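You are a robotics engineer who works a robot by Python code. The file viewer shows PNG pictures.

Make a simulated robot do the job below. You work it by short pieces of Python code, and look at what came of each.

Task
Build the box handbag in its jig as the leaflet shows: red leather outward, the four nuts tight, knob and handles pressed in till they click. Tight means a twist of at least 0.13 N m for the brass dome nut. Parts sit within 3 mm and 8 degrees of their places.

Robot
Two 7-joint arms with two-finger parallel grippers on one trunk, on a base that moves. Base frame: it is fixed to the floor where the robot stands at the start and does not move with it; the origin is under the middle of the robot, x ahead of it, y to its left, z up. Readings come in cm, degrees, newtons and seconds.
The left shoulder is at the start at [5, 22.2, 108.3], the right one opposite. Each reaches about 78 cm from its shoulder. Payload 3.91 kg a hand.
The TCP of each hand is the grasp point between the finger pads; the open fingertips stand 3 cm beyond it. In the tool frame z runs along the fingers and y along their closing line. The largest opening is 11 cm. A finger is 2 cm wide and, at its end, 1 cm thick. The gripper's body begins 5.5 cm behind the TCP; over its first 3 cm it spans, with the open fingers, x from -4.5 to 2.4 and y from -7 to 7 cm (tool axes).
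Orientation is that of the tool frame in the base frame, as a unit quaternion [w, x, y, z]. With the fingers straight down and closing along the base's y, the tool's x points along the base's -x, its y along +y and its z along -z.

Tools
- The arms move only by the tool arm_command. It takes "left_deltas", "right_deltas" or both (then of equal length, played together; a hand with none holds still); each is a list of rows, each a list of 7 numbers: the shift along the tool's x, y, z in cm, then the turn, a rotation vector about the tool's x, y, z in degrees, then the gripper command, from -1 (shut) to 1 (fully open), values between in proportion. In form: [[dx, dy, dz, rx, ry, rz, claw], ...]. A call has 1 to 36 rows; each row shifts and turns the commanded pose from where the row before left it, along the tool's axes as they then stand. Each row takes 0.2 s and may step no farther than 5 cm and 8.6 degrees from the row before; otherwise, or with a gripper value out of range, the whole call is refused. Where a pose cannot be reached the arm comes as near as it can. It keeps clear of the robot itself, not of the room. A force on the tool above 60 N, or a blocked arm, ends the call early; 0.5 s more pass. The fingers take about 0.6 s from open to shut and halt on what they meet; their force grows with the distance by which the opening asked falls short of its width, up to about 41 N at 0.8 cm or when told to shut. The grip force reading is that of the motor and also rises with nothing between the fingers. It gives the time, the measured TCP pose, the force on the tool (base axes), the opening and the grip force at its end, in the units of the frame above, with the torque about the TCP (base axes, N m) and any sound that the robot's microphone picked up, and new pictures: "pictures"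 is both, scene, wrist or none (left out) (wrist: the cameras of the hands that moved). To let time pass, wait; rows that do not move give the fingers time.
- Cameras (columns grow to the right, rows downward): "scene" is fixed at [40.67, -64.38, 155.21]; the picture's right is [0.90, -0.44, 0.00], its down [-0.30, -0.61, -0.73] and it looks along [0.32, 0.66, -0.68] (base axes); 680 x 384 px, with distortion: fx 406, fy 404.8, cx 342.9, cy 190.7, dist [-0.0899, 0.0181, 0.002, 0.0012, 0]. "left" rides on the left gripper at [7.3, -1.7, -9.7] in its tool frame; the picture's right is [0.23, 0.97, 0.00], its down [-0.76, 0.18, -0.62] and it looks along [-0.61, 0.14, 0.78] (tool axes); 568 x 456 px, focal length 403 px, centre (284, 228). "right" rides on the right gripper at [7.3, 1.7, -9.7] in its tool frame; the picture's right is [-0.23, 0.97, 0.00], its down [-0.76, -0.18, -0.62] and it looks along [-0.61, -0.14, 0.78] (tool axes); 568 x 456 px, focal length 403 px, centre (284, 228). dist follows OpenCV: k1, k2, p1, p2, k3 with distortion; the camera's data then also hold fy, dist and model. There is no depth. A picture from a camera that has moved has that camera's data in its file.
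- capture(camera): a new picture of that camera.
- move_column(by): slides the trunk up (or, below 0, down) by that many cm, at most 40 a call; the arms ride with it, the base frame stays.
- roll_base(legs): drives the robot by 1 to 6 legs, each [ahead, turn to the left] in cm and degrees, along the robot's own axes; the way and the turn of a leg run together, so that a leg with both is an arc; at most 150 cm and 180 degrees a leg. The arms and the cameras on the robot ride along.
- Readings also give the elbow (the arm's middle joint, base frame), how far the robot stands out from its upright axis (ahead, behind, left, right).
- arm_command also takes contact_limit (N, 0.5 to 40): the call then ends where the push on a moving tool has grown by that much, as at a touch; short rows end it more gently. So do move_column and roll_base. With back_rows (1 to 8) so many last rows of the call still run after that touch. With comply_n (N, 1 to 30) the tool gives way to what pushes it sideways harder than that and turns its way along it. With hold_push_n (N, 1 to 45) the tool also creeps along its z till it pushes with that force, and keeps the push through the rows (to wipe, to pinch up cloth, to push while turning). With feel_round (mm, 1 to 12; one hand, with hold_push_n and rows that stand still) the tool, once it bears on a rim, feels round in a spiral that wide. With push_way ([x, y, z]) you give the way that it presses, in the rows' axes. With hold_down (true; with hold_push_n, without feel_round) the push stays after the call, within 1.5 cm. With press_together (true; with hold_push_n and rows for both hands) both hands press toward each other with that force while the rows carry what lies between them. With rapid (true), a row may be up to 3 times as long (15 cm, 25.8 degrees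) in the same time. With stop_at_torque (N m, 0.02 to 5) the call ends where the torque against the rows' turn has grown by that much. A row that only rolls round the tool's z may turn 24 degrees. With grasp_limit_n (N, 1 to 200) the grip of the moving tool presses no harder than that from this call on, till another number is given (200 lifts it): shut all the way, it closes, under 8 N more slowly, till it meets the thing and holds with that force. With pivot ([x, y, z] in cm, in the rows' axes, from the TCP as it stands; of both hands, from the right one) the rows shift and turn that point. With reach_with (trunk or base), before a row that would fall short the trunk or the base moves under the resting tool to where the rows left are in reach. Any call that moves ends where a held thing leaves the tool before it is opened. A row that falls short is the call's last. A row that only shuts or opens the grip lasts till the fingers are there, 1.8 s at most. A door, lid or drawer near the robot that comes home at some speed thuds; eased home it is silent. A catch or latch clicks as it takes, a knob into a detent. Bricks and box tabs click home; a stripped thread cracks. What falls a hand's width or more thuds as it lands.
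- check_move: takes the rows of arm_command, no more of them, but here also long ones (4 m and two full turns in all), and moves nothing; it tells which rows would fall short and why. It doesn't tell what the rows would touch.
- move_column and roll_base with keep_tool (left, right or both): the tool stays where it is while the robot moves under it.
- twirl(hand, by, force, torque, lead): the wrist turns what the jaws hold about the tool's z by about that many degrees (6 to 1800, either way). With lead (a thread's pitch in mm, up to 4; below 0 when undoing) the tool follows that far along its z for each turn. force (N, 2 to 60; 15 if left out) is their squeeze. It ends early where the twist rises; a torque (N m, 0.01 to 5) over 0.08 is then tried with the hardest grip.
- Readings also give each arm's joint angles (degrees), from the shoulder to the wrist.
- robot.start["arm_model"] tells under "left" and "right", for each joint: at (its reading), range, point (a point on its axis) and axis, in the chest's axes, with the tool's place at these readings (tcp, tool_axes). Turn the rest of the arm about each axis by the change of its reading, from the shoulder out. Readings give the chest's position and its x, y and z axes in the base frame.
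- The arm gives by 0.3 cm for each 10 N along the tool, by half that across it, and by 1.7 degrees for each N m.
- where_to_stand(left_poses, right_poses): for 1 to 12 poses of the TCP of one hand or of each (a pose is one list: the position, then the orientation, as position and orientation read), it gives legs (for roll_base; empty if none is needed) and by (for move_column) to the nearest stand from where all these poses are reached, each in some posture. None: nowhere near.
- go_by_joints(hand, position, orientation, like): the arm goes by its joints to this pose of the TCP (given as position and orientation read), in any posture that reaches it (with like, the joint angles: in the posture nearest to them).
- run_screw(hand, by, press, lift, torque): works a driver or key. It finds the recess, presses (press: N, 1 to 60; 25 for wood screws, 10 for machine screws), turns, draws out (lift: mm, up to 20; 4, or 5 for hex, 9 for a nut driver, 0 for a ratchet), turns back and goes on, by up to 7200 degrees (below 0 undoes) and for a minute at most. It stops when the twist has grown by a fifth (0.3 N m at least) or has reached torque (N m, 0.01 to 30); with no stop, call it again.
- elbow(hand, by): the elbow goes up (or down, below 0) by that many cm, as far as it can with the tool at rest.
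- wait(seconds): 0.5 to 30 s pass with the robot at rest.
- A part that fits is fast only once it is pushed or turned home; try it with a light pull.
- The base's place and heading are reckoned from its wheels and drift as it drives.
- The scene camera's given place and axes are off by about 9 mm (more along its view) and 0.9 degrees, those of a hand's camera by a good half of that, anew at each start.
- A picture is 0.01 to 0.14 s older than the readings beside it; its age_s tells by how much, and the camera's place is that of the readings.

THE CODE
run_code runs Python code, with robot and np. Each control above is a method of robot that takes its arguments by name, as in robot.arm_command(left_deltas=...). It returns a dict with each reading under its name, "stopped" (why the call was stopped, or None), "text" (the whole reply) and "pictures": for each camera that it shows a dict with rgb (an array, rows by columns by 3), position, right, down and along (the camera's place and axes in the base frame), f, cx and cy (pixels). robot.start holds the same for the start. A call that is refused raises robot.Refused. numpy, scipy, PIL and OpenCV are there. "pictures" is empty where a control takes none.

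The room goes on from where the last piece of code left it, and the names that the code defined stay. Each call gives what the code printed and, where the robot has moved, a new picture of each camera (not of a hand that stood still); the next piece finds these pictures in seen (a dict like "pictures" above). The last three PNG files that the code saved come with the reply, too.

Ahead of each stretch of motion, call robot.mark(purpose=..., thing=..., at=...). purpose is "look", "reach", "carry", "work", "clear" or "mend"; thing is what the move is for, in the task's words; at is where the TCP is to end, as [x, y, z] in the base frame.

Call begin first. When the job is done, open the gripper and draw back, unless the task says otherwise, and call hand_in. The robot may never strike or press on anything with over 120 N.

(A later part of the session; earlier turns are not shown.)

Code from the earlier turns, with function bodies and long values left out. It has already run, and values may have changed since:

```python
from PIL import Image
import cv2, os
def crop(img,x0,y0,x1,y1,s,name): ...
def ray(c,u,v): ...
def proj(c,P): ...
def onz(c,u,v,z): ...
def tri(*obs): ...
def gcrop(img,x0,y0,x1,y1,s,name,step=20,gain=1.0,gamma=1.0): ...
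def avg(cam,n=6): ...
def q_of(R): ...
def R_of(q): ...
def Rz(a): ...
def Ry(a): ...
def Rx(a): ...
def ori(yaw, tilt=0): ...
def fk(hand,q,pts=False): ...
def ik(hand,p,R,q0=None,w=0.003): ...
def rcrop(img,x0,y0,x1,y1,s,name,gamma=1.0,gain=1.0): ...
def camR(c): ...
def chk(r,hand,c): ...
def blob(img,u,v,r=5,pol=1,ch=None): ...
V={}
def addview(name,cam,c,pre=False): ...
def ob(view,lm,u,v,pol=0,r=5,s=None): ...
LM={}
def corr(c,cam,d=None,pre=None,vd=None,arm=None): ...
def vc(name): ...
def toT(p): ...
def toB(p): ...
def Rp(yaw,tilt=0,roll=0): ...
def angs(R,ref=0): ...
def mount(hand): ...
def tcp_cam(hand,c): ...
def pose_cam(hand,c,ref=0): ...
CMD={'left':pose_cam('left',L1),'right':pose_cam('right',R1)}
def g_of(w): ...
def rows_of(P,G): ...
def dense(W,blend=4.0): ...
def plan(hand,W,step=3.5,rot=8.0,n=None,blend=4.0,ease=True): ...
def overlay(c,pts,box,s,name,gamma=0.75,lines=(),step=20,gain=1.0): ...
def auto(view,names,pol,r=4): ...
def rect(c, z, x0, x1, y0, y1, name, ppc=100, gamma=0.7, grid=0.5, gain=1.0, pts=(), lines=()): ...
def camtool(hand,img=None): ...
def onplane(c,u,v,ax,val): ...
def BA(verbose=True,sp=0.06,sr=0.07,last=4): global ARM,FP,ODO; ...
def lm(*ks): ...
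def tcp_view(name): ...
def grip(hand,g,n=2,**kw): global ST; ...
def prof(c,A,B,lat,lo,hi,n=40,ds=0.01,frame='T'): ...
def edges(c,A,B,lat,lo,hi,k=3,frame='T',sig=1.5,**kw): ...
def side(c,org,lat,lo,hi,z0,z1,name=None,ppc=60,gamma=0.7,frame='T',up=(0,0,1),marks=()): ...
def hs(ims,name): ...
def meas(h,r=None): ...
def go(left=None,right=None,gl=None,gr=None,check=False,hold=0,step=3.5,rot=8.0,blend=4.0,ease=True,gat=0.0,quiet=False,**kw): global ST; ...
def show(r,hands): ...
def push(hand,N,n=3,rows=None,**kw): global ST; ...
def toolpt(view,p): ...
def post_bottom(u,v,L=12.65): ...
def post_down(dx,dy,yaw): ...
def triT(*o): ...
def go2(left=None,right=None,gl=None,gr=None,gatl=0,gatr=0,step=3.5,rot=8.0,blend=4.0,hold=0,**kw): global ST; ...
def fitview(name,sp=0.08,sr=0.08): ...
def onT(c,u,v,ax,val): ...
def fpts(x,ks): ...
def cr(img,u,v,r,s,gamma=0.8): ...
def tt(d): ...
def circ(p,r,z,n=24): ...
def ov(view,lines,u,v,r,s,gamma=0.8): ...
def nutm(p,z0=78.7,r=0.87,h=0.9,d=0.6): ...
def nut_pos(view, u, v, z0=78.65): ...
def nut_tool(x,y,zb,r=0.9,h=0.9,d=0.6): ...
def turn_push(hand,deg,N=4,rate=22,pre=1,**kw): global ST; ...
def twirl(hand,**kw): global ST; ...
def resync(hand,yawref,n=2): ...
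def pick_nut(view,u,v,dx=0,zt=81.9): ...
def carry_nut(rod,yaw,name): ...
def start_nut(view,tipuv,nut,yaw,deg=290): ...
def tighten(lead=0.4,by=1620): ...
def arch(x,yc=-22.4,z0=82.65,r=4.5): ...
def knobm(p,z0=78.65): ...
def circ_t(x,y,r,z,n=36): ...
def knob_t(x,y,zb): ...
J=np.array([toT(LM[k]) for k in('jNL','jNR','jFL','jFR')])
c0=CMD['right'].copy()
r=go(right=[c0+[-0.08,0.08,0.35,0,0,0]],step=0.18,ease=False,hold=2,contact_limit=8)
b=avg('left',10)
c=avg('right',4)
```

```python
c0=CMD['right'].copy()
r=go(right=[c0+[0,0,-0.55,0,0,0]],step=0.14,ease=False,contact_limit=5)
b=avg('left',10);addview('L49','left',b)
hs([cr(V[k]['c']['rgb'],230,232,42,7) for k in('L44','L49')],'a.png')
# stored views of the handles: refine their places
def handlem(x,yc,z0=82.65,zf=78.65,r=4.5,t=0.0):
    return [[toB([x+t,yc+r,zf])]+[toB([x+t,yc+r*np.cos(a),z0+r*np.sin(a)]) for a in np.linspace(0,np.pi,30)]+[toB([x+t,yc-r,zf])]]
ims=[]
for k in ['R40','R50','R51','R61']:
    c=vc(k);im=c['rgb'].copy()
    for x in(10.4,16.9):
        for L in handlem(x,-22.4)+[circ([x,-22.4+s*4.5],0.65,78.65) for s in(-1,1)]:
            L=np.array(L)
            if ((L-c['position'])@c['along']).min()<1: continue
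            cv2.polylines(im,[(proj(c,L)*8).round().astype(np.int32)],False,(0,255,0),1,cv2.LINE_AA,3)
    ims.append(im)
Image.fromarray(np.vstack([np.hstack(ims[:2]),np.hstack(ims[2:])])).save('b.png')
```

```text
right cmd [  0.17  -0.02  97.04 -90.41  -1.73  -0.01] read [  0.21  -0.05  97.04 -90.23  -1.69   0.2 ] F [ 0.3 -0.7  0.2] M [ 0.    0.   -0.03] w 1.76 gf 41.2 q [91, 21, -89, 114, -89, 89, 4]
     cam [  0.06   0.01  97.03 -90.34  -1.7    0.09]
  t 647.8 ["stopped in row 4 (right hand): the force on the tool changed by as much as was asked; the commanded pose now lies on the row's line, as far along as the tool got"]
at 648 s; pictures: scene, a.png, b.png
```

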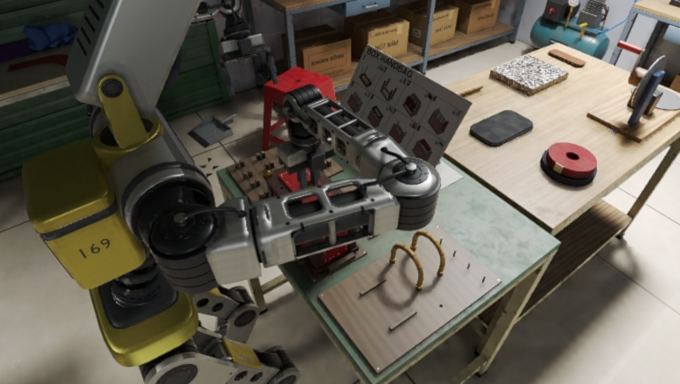

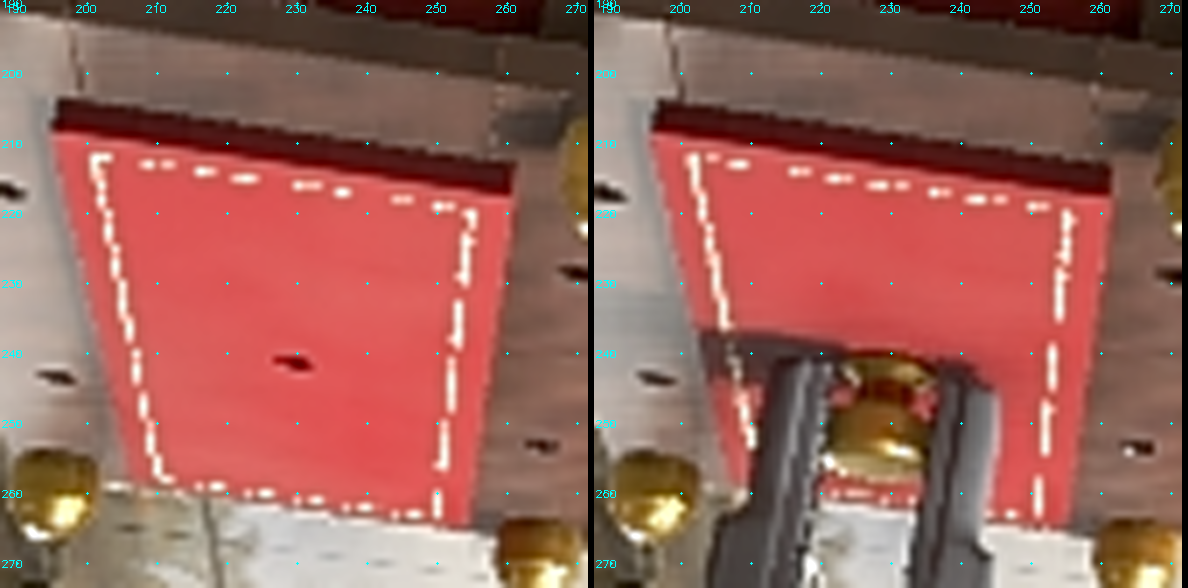

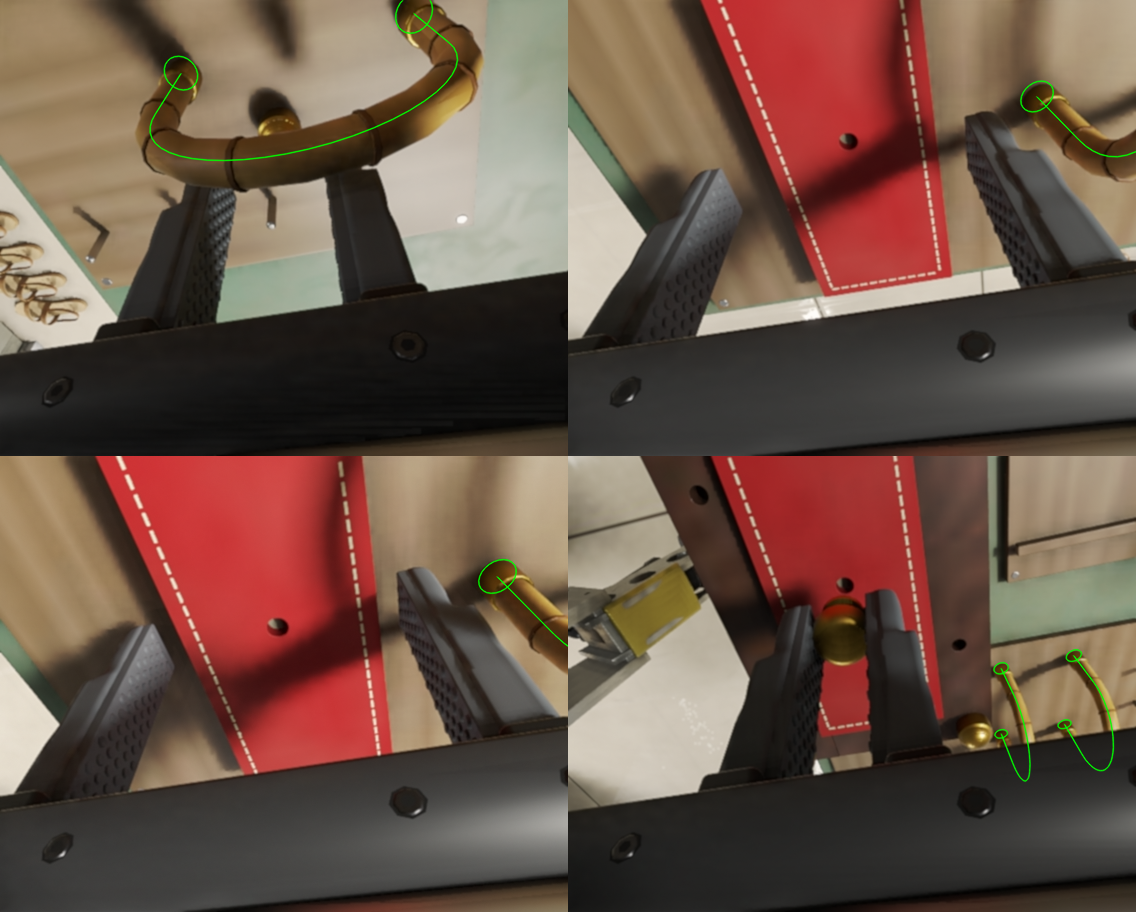

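```python
c0=CMD['right'].copy();hx,hy=10.4,-22.4
robot.mark(purpose='clear',thing='knob',at=toB([c0[0],c0[1],100.5]).round(1).tolist())
r=grip('right',g_of(3.6),2)
W=[[c0[0],c0[1],101,-90.2,-1,0],[hx,hy+1,99,-90,0,0],[hx,hy,92.3,-90,0,0]]
P=go(right=W,check=True,blend=[2,3])
robot.mark(purpose='reach',thing='first handle',at=toB([hx,hy,88.95]).round(1).tolist())
r=go(right=W,blend=[2,3])
c=avg('right');addview('R65','right',c);print(tcp_view('R65'))
def hfull(x,yc,z0=82.65,zf=78.65):
    L=handlem(x,yc,z0,zf,t=0.55)+handlem(x,yc,z0,zf,t=-0.55)+[circ([x,yc+s*4.5],0.65,zf) for s in(-1,1)]+[circ([x,yc+s*4.5],0.65,zf+1.05) for s in(-1,1)]
    return L
def draw(c,Ls,s=2):
    im=cv2.resize(((c['rgb']/255.)**0.75*255).astype(np.uint8),None,fx=s,fy=s,interpolation=cv2.INTER_CUBIC)
    for L in Ls:
        L=np.array(L)
        if ((L-c['position'])@c['along']).min()<1: continue
        cv2.polylines(im,[(((proj(c,L)+.5)*s-.5)*8).round().astype(np.int32)],False,(0,255,0),1,cv2.LINE_AA,3)
    return im
Image.fromarray(draw(vc('R65'),hfull(10.4,-22.4)+hfull(16.9,-22.4),3)[:800,400:1700]).save('a.png')
b=avg('left',8);addview('L50','left',b);gcrop(b['rgb'],150,170,310,300,7,'b.png',step=10,gamma=0.8)
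```

```text
right cmd [  0.17  -0.02  97.04 -90.41  -1.73  -0.01] read [  0.21  -0.05  97.04 -90.23  -1.69   0.2 ] F [ 0.3 -0.2 -0.9] M [0.   0.01 0.02] w 3.55 gf 0.0 q [91, 21, -89, 114, -89, 89, 4]
     cam [  0.06   0.    97.03 -90.33  -1.7    0.09]
  t 648.5 []
rows 11 every row is in reach
right cmd [ 10.4 -22.4  92.3 -90.    0.    0. ] read [ 10.57 -22.38  92.13 -89.75   0.07  -0.09] F [ 0.7 -0.7 -0.3] M [ 0.01 -0.01  0.04] w 3.55 gf 0.1 q [84, 53, -90, 104, -94, 87, -39]
     cam [ 10.18 -22.46  92.1  -89.86  -0.    -0.12]
  t 651.1 []
[ 10.177 -22.464  92.104 -89.857  -0.     -0.121]
at 651 s; pictures: scene, right, a.png, b.png
```

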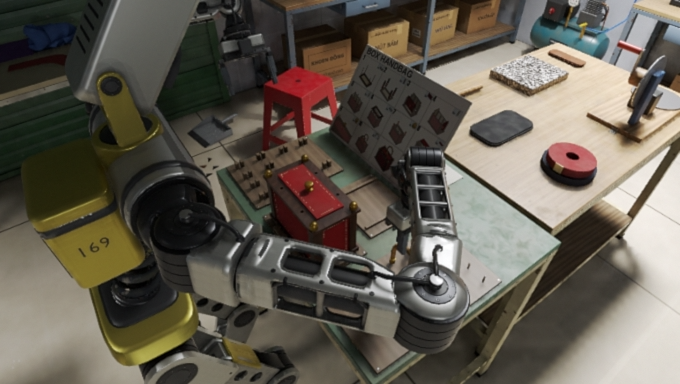

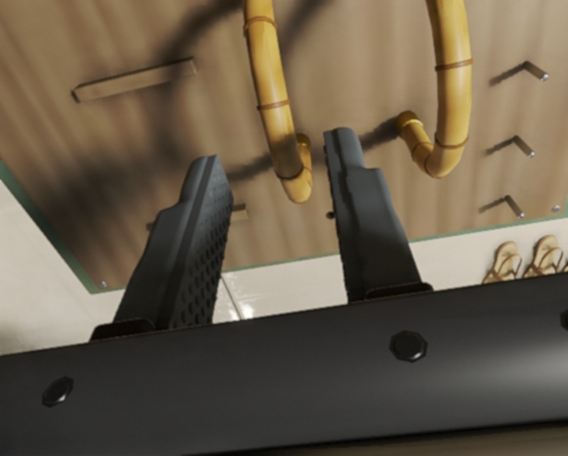

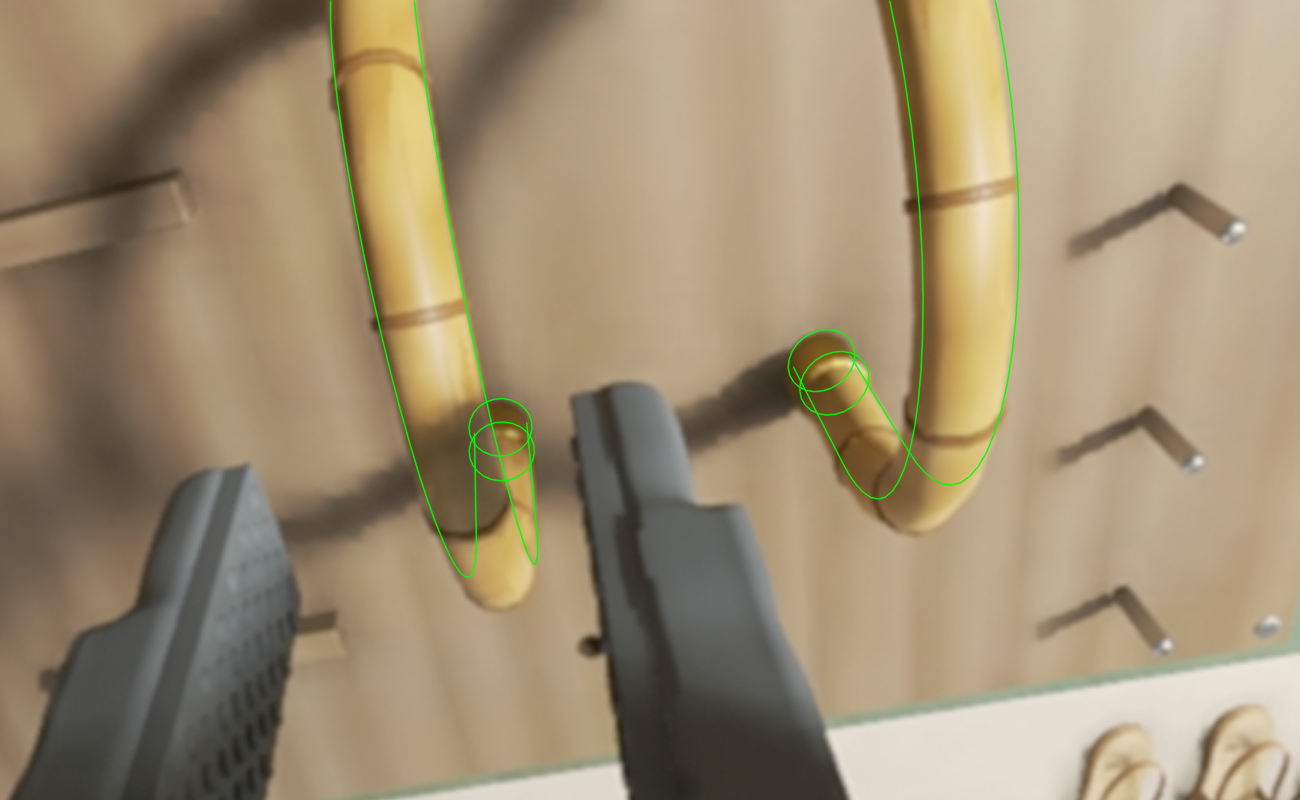

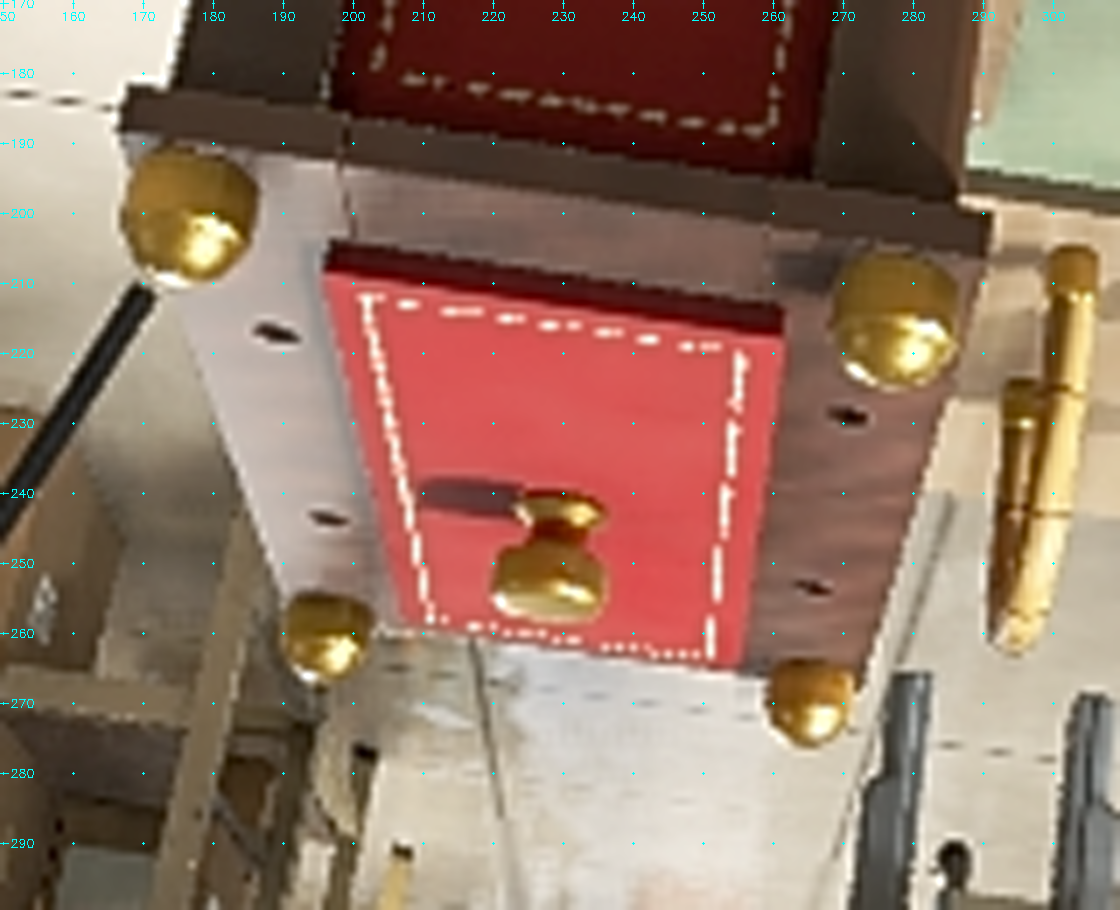

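```python
c0=CMD['right'].copy();x,y=c0[0]+0.14,c0[1]+0.04
r=go(right=[[x,y,90.6,-90.1,0,0.1],[x,y,89.15,-90.1,0,0.1]],step=1.2,blend=0.5,contact_limit=4)
c=avg('right',5);addview('R66','right',c);print(tcp_view('R66'))
Image.fromarray(draw(vc('R66'),hfull(10.39,-22.4)+hfull(16.88,-22.4),3)[:900,400:1700]).save('a.png')
```

```text
right cmd [ 10.54 -22.36  89.15 -90.1    0.     0.1 ] read [ 10.86 -22.58  89.05 -89.66  -0.     0.  ] F [-0.2  0.1  0. ] M [ 0.01 -0.    0.  ] w 3.55 gf 0.1 q [80, 53, -91, 102, -97, 83, -40]
     cam [ 10.56 -22.56  89.   -89.75   0.09  -0.18]
  t 652.8 []
[ 10.563 -22.557  88.997 -89.753   0.09   -0.184]
at 653 s; pictures: scene, right, a.png
```

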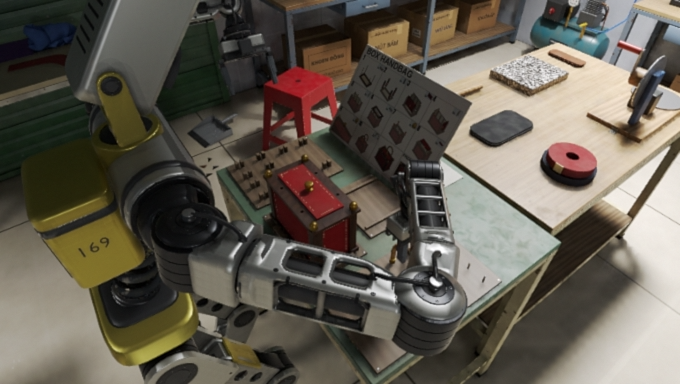

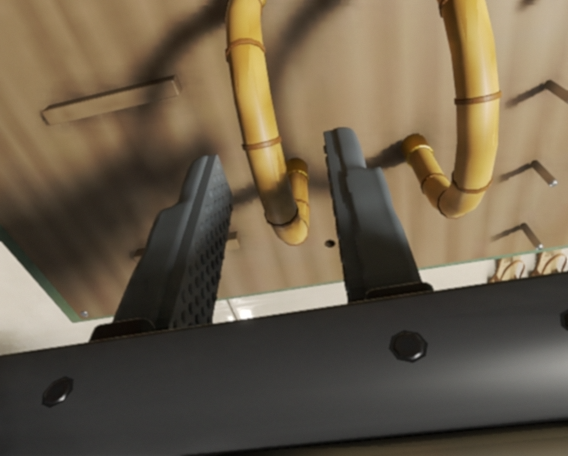

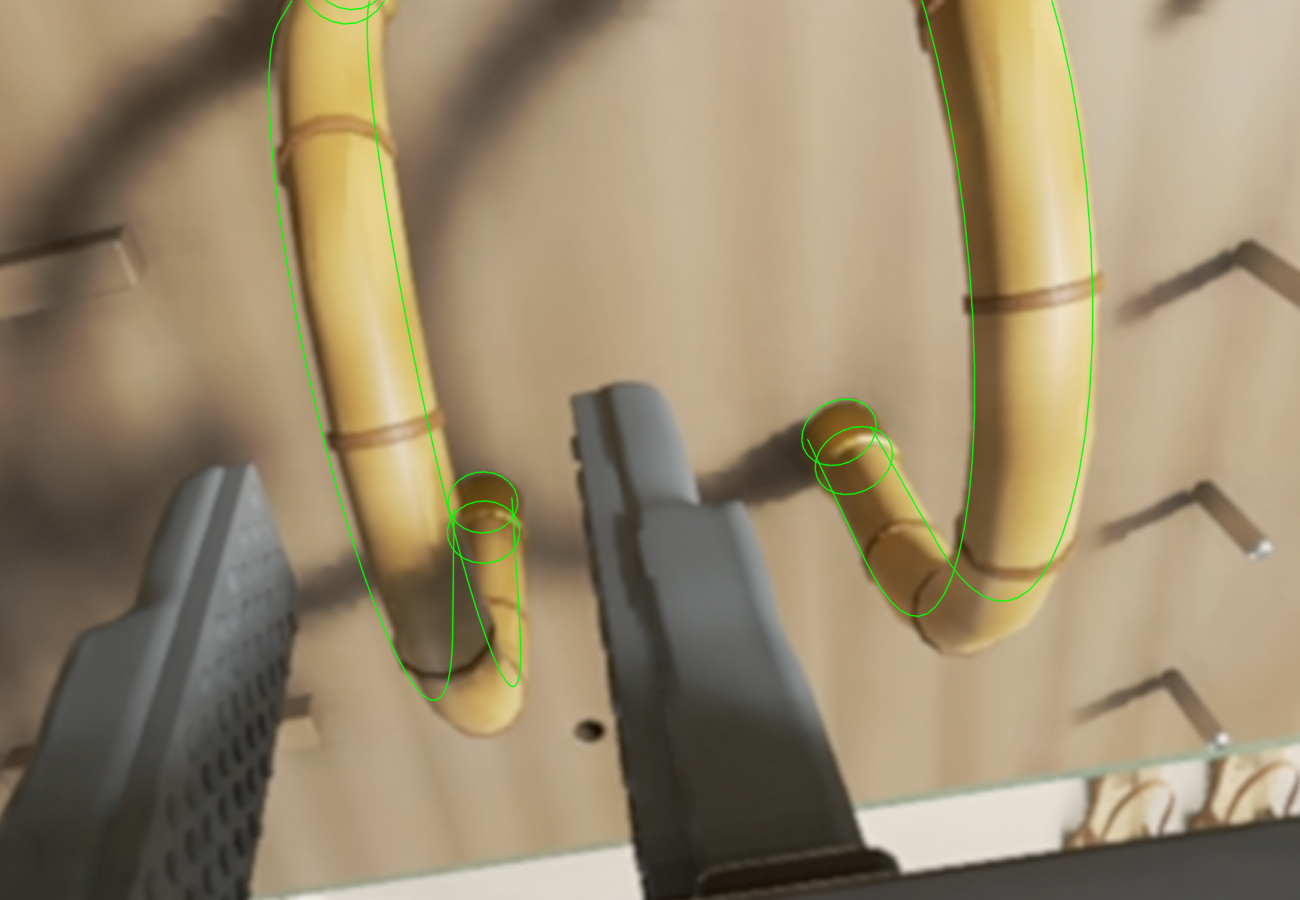

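```python
r=grip('right',-1,3)
c=avg('right',5);addview('R67','right',c);print(tcp_view('R67'))
Image.fromarray(draw(vc('R67'),hfull(10.49,-22.4)+hfull(16.95,-22.4),3)[:900,400:1700]).save('a.png')
print(r['right_mean force'])
```

```text
right cmd [ 10.54 -22.36  89.15 -90.1    0.     0.1 ] read [ 10.84 -22.55  89.03 -90.15   0.17   0.15] F [ 0.5 -0.1 -0.5] M [ 0.02 -0.01 -0.02] w 1.04 gf 40.9 q [80, 53, -91, 102, -98, 83, -39]
     cam [ 10.54 -22.54  88.98 -90.12   0.27   0.07]
  t 653.7 []
[ 10.545 -22.535  88.983 -90.121   0.273   0.072]
[-0.04, 0.44, 0.26]
at 654 s; pictures: scene, right, a.png
```

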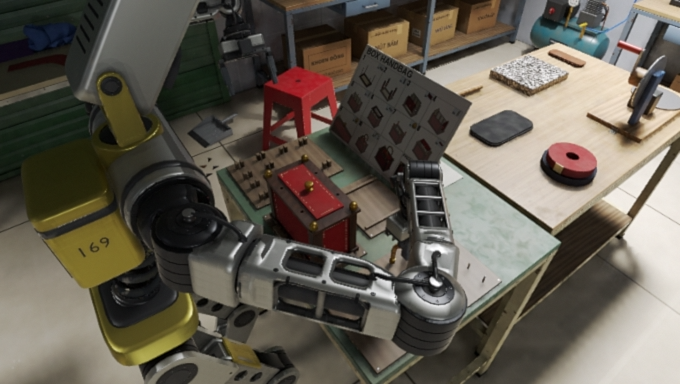

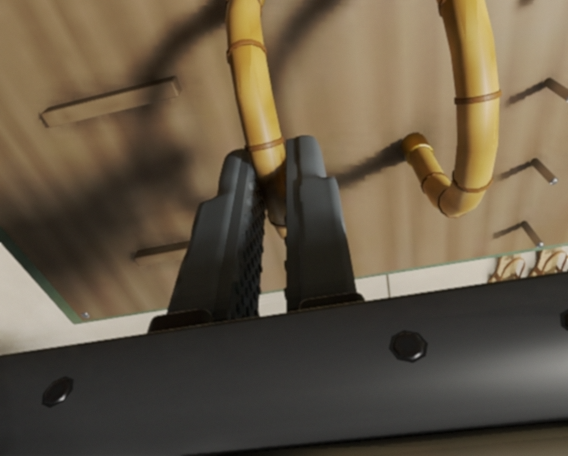

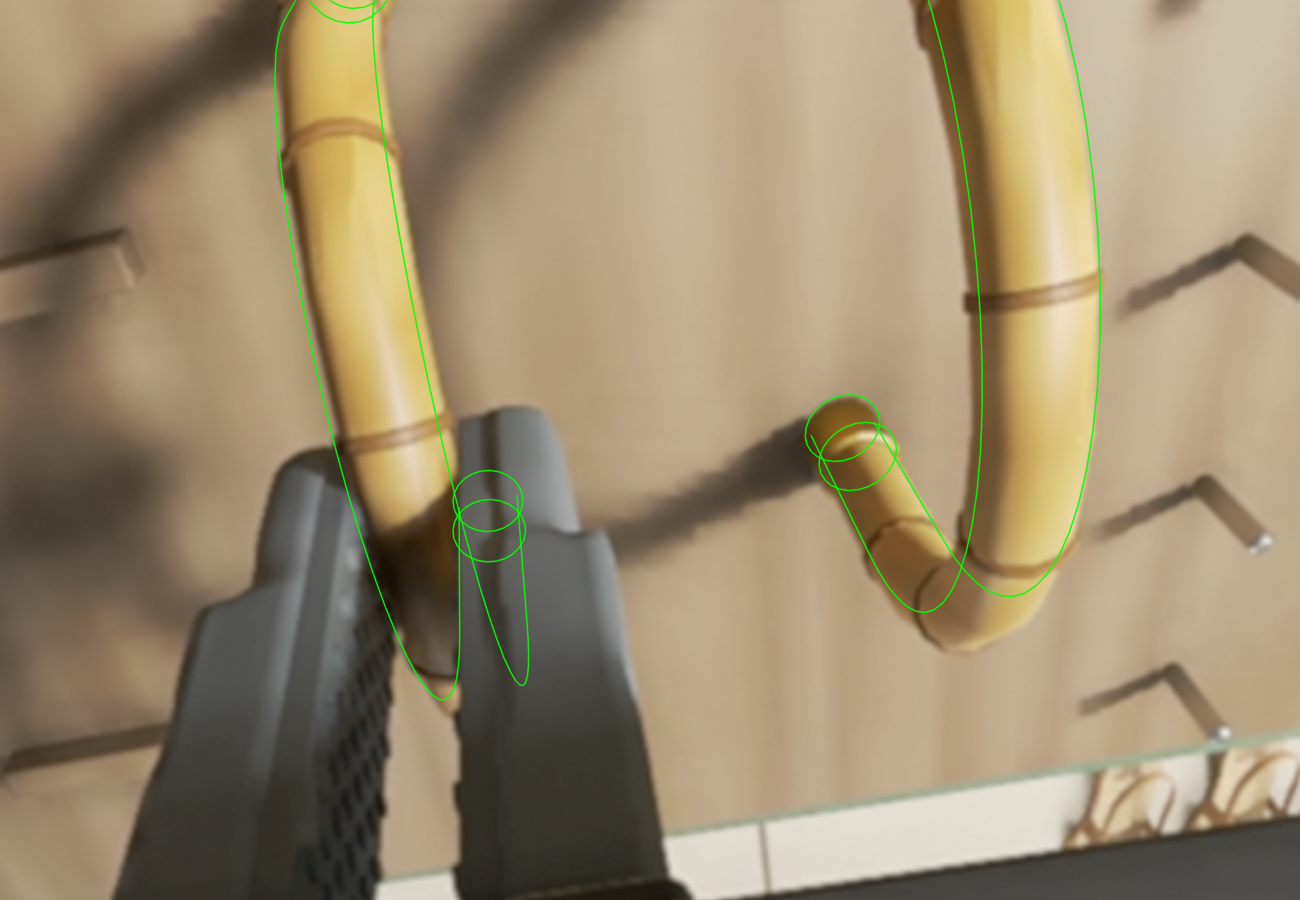

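```python
def to_tool(view,PT):
    v=V[view];c=vc(view);ct=camtool(v['cam']);R=camR(c)@camR(ct).T;return R.T@(toB(PT)-c['position'])+ct['position']
FT=[to_tool('R67',[10.47,-22.4+s*4.5,78.65]) for s in(1,-1)];print(FT)
c0=CMD['right'].copy()
W=[[c0[0],c0[1],92,-90.1,0,0.1],[c0[0],c0[1],107.6,-90.1,0,0.1],[-4.45,0.1,107.6,-90.1,0,0.1],[-4.45,0.1,105.3,-90.1,0,0.1]]
P=go(right=W,check=True,blend=[0.5,3.5,1.2],step=3.0)
robot.mark(purpose='carry',thing='first handle',at=toB([-4.5,0.1,103.1]).round(1).tolist())
r=go(right=W,blend=[0.5,3.5,1.2],step=3.0)
c=avg('right',6);addview('R68','right',c);print(tcp_view('R68'),[toolpt('R68',f) for f in FT])
hs([V[k]['c']['rgb'][0:260,190:330].repeat(4,0).repeat(4,1) for k in('R67','R68')],'a.png')
b=avg('left',12);addview('L51','left',b);gcrop(b['rgb'],160,205,230,315,10,'b.png',step=10,gamma=0.8)
```

```text
[array([ 4.684, -0.098, 10.31 ]), array([-4.316, -0.079, 10.353])]
rows 17 every row is in reach
right cmd [ -4.45   0.1  105.3  -90.1    0.     0.1 ] read [ -4.24   0.17 105.21 -90.15   0.17   0.15] F [-1.   0.7  0.3] M [ 0.01 -0.01 -0.01] w 1.04 gf 41.4 q [103, 18, -83, 118, -74, 94, 11]
     cam [ -4.45   0.07 105.05 -90.21   0.15   0.05]
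  t 657.6 []
[ -4.447   0.074 105.048 -90.209   0.151   0.051] [array([-4.518,  4.731, 94.725]), array([-4.532, -4.269, 94.706])]
at 658 s; pictures: scene, right, a.png, b.png
```

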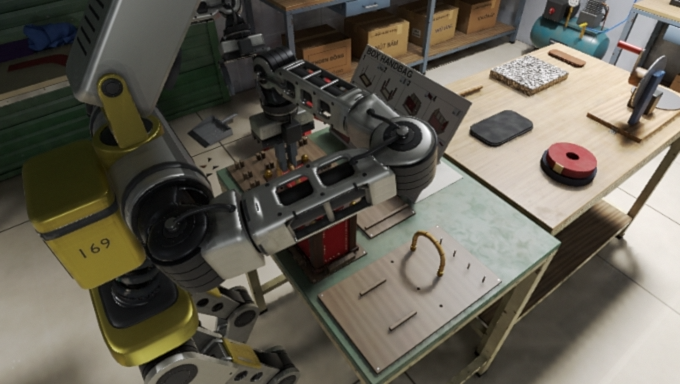

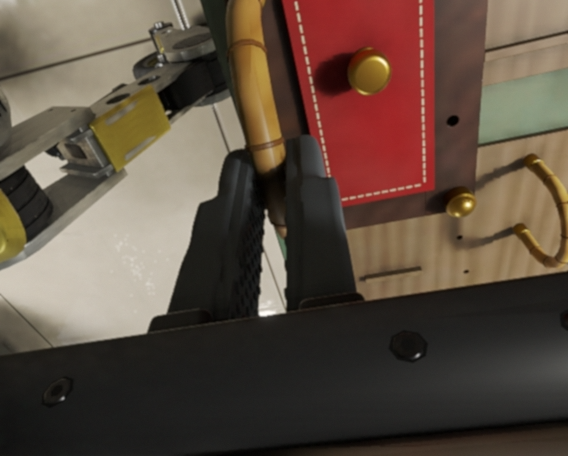

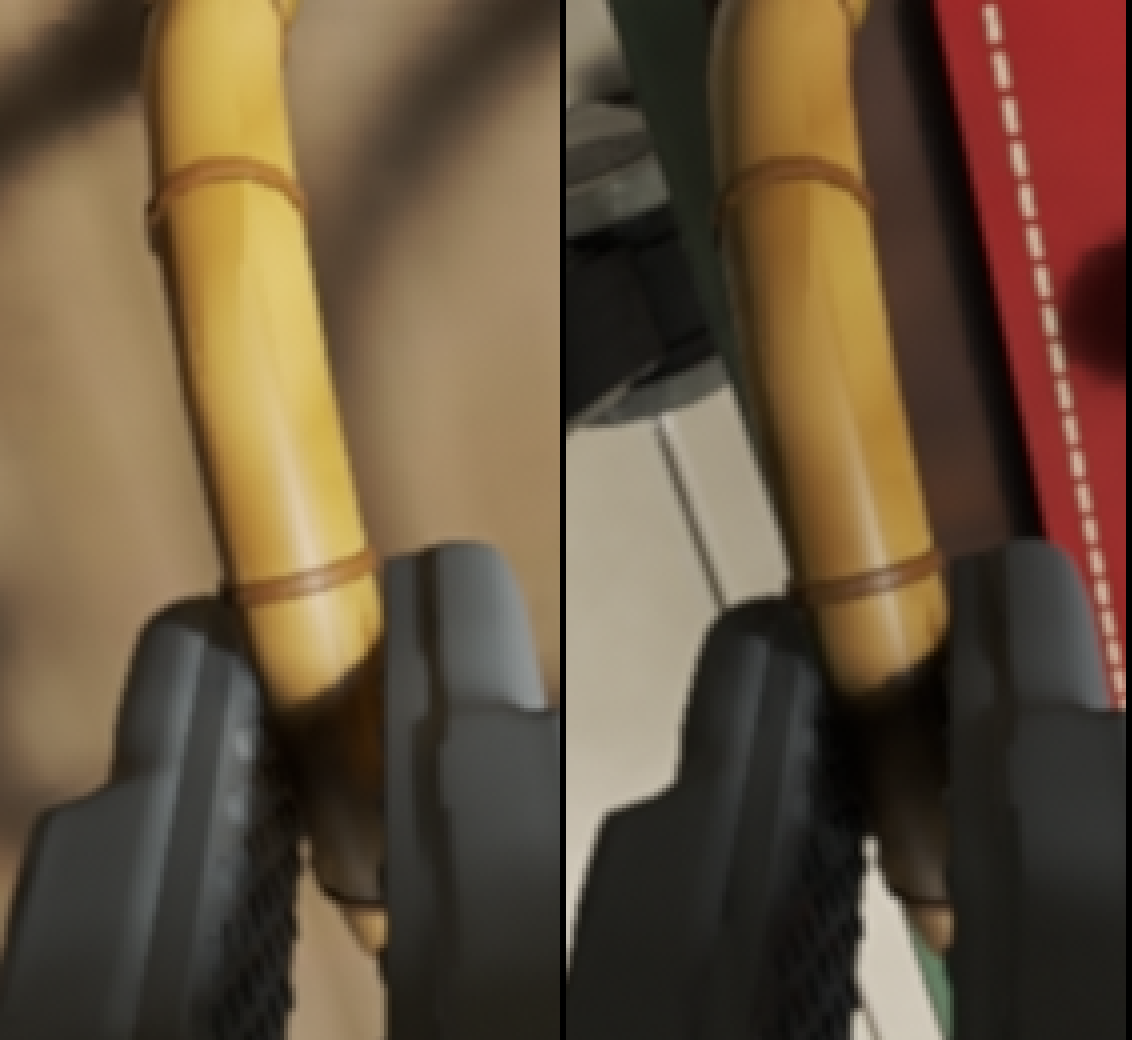

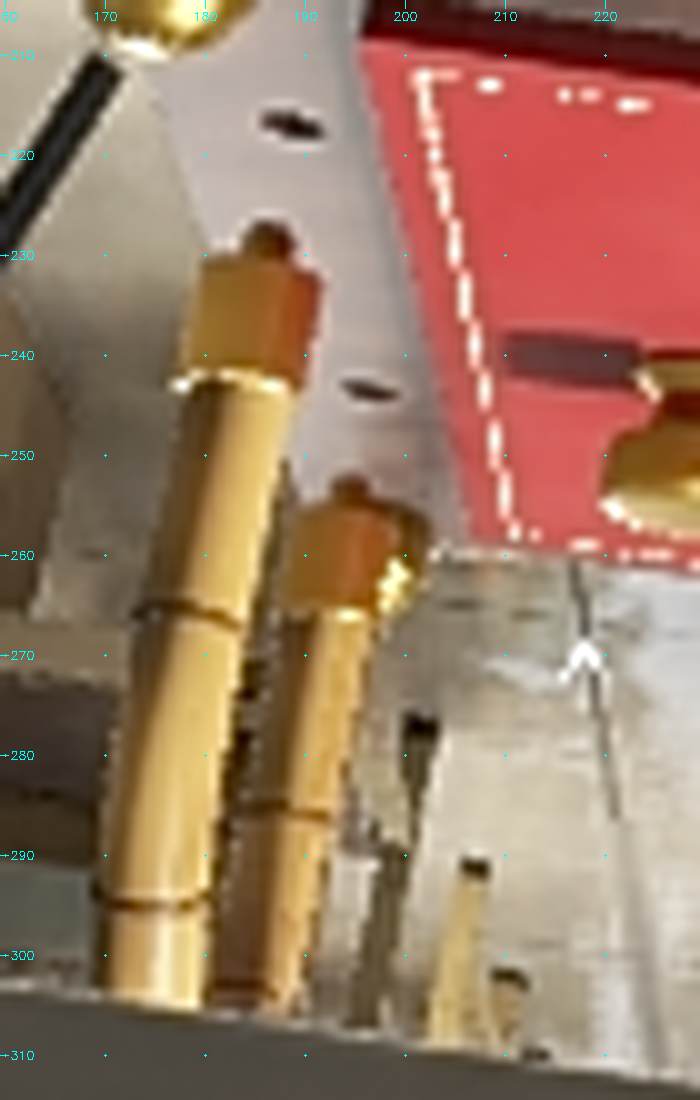

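```python
def hmeas(kL,kR,x0,zf):
    cL=vc(kL);ims=[]
    hh=[blob(cL['rgb'],u,v,5,-1) for u,v in ([(189,216.9),(196.6,243.5)] if x0<0 else [(270.8,228.6),(265.8,253.3)])]
    H=[onT(cL,u,v,1,0.15+s*4.5) for (u,v),s in zip(hh,(1,-1))];print('holes',np.round(H,2).tolist())
    for h,s in zip(H,(1,-1)):
        y=0.15+s*4.5
        print(' ferrule',edges(cL,[h[0],y,zf+0.35],[h[0],y,zf+0.9],[1,0,0],-1,1,k=3),' peg',edges(cL,[h[0],y,zf-0.3],[h[0],y,zf-0.15],[1,0,0],-0.6,0.6,k=2))
        ims.append(side(cL,[0,y,0],[1,0,0],x0-1.5,x0+1.5,92.3,97,None,ppc=130,marks=[h[0]]))
    hs(ims,'b.png');return H
H=hmeas('L51','R68',-4.5,94.85)
c=vc('R68');uv=blob(c['rgb'],453,120,9,-1);print('far -y hole',toT(onz(c,*uv,92.8)))
print('far edge',[edges(c,[6.1,y,92.8],[6.1,y+1.5,92.8],[1,0,0],-0.4,0.4,k=1) for y in(-7,-4,0)],'end',edges(c,[0,-10.95,92.8],[3,-10.95,92.8],[0,1,0],-0.4,0.4,k=1))
print('stitch',[edges(c,[x,-2,93.42],[x,-5,93.42],[1,0,0],-0.4,0.4,k=2) for x in(-2.8,2.8)],edges(c,[-1.8,-7.9,93.42],[1.8,-7.9,93.42],[0,1,0],-0.4,0.4,k=2))
rect(c,92.8,-7,7,-12,6,'a.png',ppc=55,grid=1)
```

```text
holes [[-4.55, 4.65, 92.96], [-4.56, -4.35, 92.93]]
 ferrule [(-0.72, 4.1), (0.69, 15.0), (0.85, -3.7)]  peg [(0.37, 6.3), (0.57, 5.7)]
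 ferrule [(-0.94, -17.4), (0.66, 19.5), (0.87, -13.3)]  peg [(-0.44, -2.8), (0.34, -2.4)]
far -y hole [ 4.555 -4.473 92.8  ]
far edge [[(-0.08, 7.6)], [(-0.08, 10.0)], [(-0.07, 9.9)]] end [(-0.04, -5.6)]
stitch [[(-0.08, 12.6), (0.07, -12.6)], [(-0.1, 13.5), (0.05, -13.3)]] [(-0.17, 8.9), (0.03, -8.8)]
at 658 s; pictures: b.png, a.png
```

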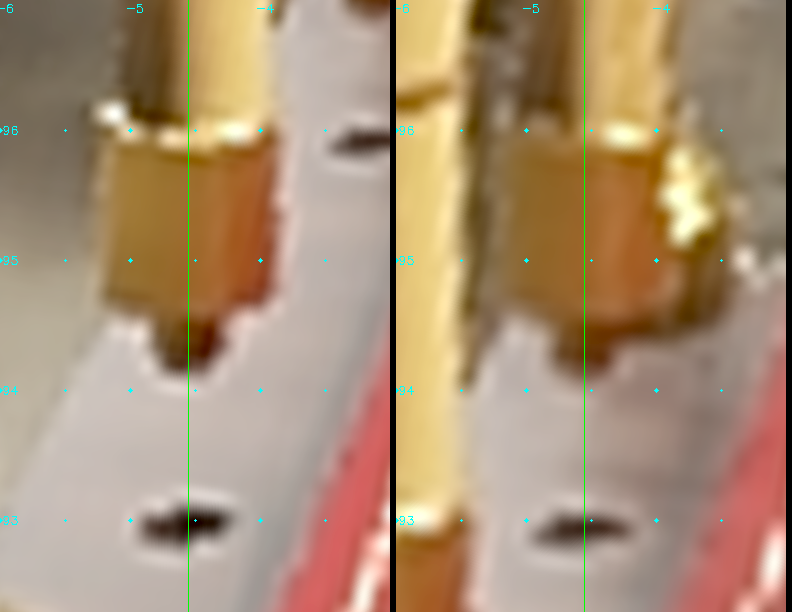

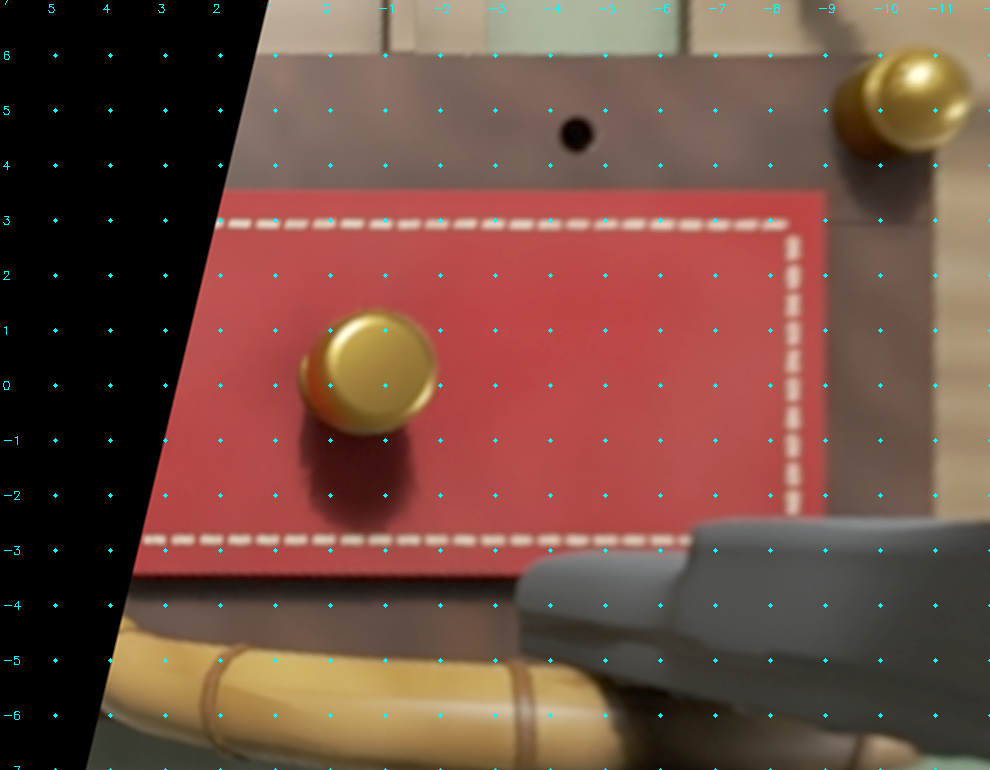

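```python
c0=CMD['right'].copy();x,y=c0[0],c0[1]-0.14
r=go(right=[[x,y,104.7,-90.1,0,0.1],[x,y,104.15,-90.1,0,0.1]],step=0.5,blend=0.2,contact_limit=3)
c=avg('right',6);addview('R69','right',c);print(tcp_view('R69'),[toolpt('R69',f) for f in FT])
b=avg('left',12);addview('L52','left',b)
H=hmeas('L52','R69',-4.5,93.75)
def rmeas(k,farhole=True):
    c=vc(k)
    if farhole:
        u,v=proj(c,toB([4.58,-4.45,92.8]))[0];uv=blob(c['rgb'],u,v,9,-1);print('far -y hole',toT(onz(c,*uv,92.8)))
        print('far edge',[edges(c,[6.1,y,92.8],[6.1,y+1.5,92.8],[1,0,0],-0.4,0.4,k=1) for y in(-7,-4,0)],'end',edges(c,[0,-10.95,92.8],[3,-10.95,92.8],[0,1,0],-0.4,0.4,k=1))
    print('stitch',[edges(c,[x,-2,93.42],[x,-5,93.42],[1,0,0],-0.4,0.4,k=2) for x in(-2.8,2.8)],edges(c,[-1.8,-7.9,93.42],[1.8,-7.9,93.42],[0,1,0],-0.4,0.4,k=2))
    print('knob',edges(c,[-0.2,0,94.95],[0.2,0,94.95],[0,1,0],-1.5,1.5,k=4))
rmeas('R69')
```

```text
right cmd [ -4.45  -0.04 104.15 -90.1    0.     0.1 ] read [ -4.27  -0.16 104.16 -90.15   0.17   0.15] F [-0.5  0.2 -0.3] M [ 0.03 -0.   -0.02] w 1.04 gf 40.9 q [102, 19, -84, 119, -75, 93, 12]
     cam [ -4.44   0.04 103.97 -90.11   0.29   0.11]
  t 658.5 []
[ -4.437   0.039 103.974 -90.115   0.288   0.106] [array([-4.506,  4.672, 93.64 ]), array([-4.505, -4.328, 93.642])]
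holes [[-4.51, 4.65, 93.23], [-4.52, -4.35, 93.31]]
 ferrule [(-0.63, -12.3), (0.72, 13.0), (0.88, -4.0)]  peg [(-0.22, -8.9), (0.33, 11.9)]
 ferrule [(-0.93, -11.0), (-0.6, -6.2), (0.8, -4.6)]  peg [(-0.24, -5.0), (0.31, 6.2)]
far -y hole [ 4.585 -4.299 92.8  ]
far edge [[(-0.04, 7.0)], [(-0.04, 10.7)], [(-0.04, 9.3)]] end [(0.1, -5.4)]
stitch [[(-0.07, 11.8), (0.08, -12.9)], [(-0.08, 13.4), (0.07, -13.2)]] [(-0.02, 8.7), (0.18, -8.7)]
knob [(-0.86, 3.4), (0.9, -7.8), (1.26, 5.3), (1.36, -3.6)]
at 659 s; pictures: scene, right, b.png
```

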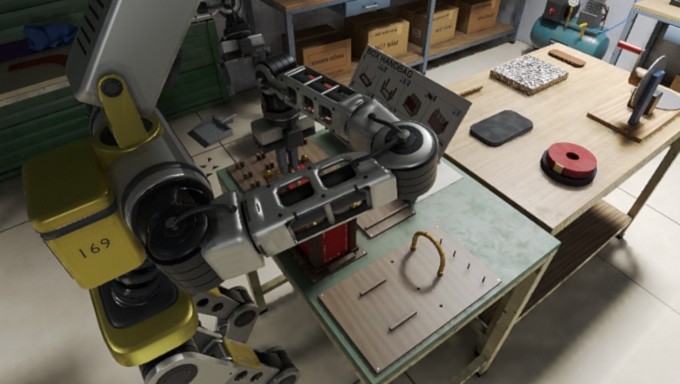

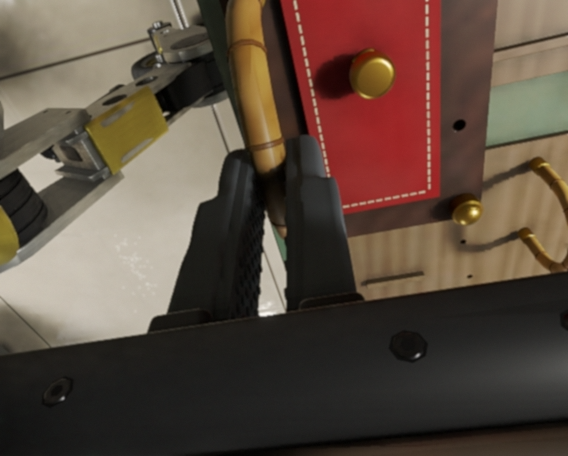

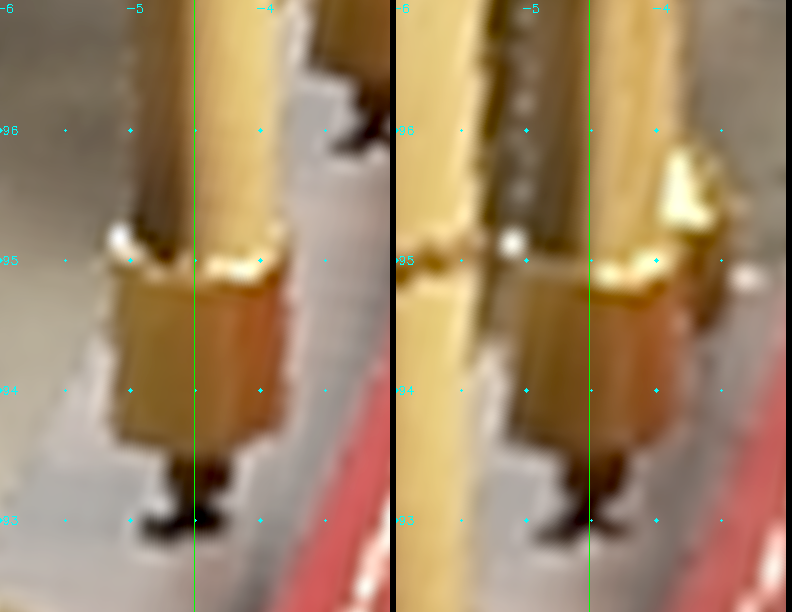

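```python
c0=CMD['right'].copy();x,y=c0[0]-0.1,c0[1]+0.02
robot.mark(purpose='work',thing='first handle',at=toB([x,y,103.1]).round(1).tolist())
r=go(right=[[x,y,c0[2]-0.03,-90.1,0,0.1],[x,y,103.0,-90.1,0,0.1]],step=0.13,blend=0.02,ease=False,contact_limit=6)
c=avg('right',6);addview('R70','right',c);print(tcp_view('R70'),[toolpt('R70',f) for f in FT])
b=avg('left',12);addview('L53','left',b)
hs([side(vc('L53'),[0,0.15+s*4.5,0],[1,0,0],-6,-3,92.3,97,None,ppc=130,marks=[-4.58]) for s in(1,-1)],'b.png')
hs([V[k]['c']['rgb'][0:260,190:330].repeat(3,0).repeat(3,1) for k in('R69','R70')],'a.png')
rmeas('R70')
```

```text
right cmd [ -4.55  -0.02 103.24 -90.1    0.     0.1 ] read [ -4.38   0.02 103.25 -90.15   0.1    0.24] F [1.8 2.4 0.5] M [ 0.02 -0.04  0.05] w 1.04 gf 40.8 q [102, 19, -85, 120, -76, 92, 12]
     cam [ -4.57   0.17 103.24 -90.16   0.05   0.25]
  t 661.2 ['heard: snap', "stopped in row 10 (right hand): the force on the tool changed by as much as was asked; the commanded pose now lies on the row's line, as far along as the tool got"]
[ -4.567   0.173 103.239 -90.164   0.051   0.251] [array([-4.606,  4.848, 92.924]), array([-4.613, -4.152, 92.889])]
far -y hole [ 4.623 -4.276 92.8  ]
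far edge [[(-0.01, 7.3)], [(-0.01, 12.0)], [(0.01, 9.5)]] end [(0.15, -5.7)]
stitch [[(-0.03, 13.3), (0.12, -13.1)], [(-0.03, 13.3), (0.1, -13.3)]] [(0.02, 9.2), (0.22, -9.1)]
knob [(-0.85, 3.7), (0.9, -7.0), (1.28, 9.2), (1.39, -7.6)]
at 661 s; pictures: scene, right, b.png, a.png
```

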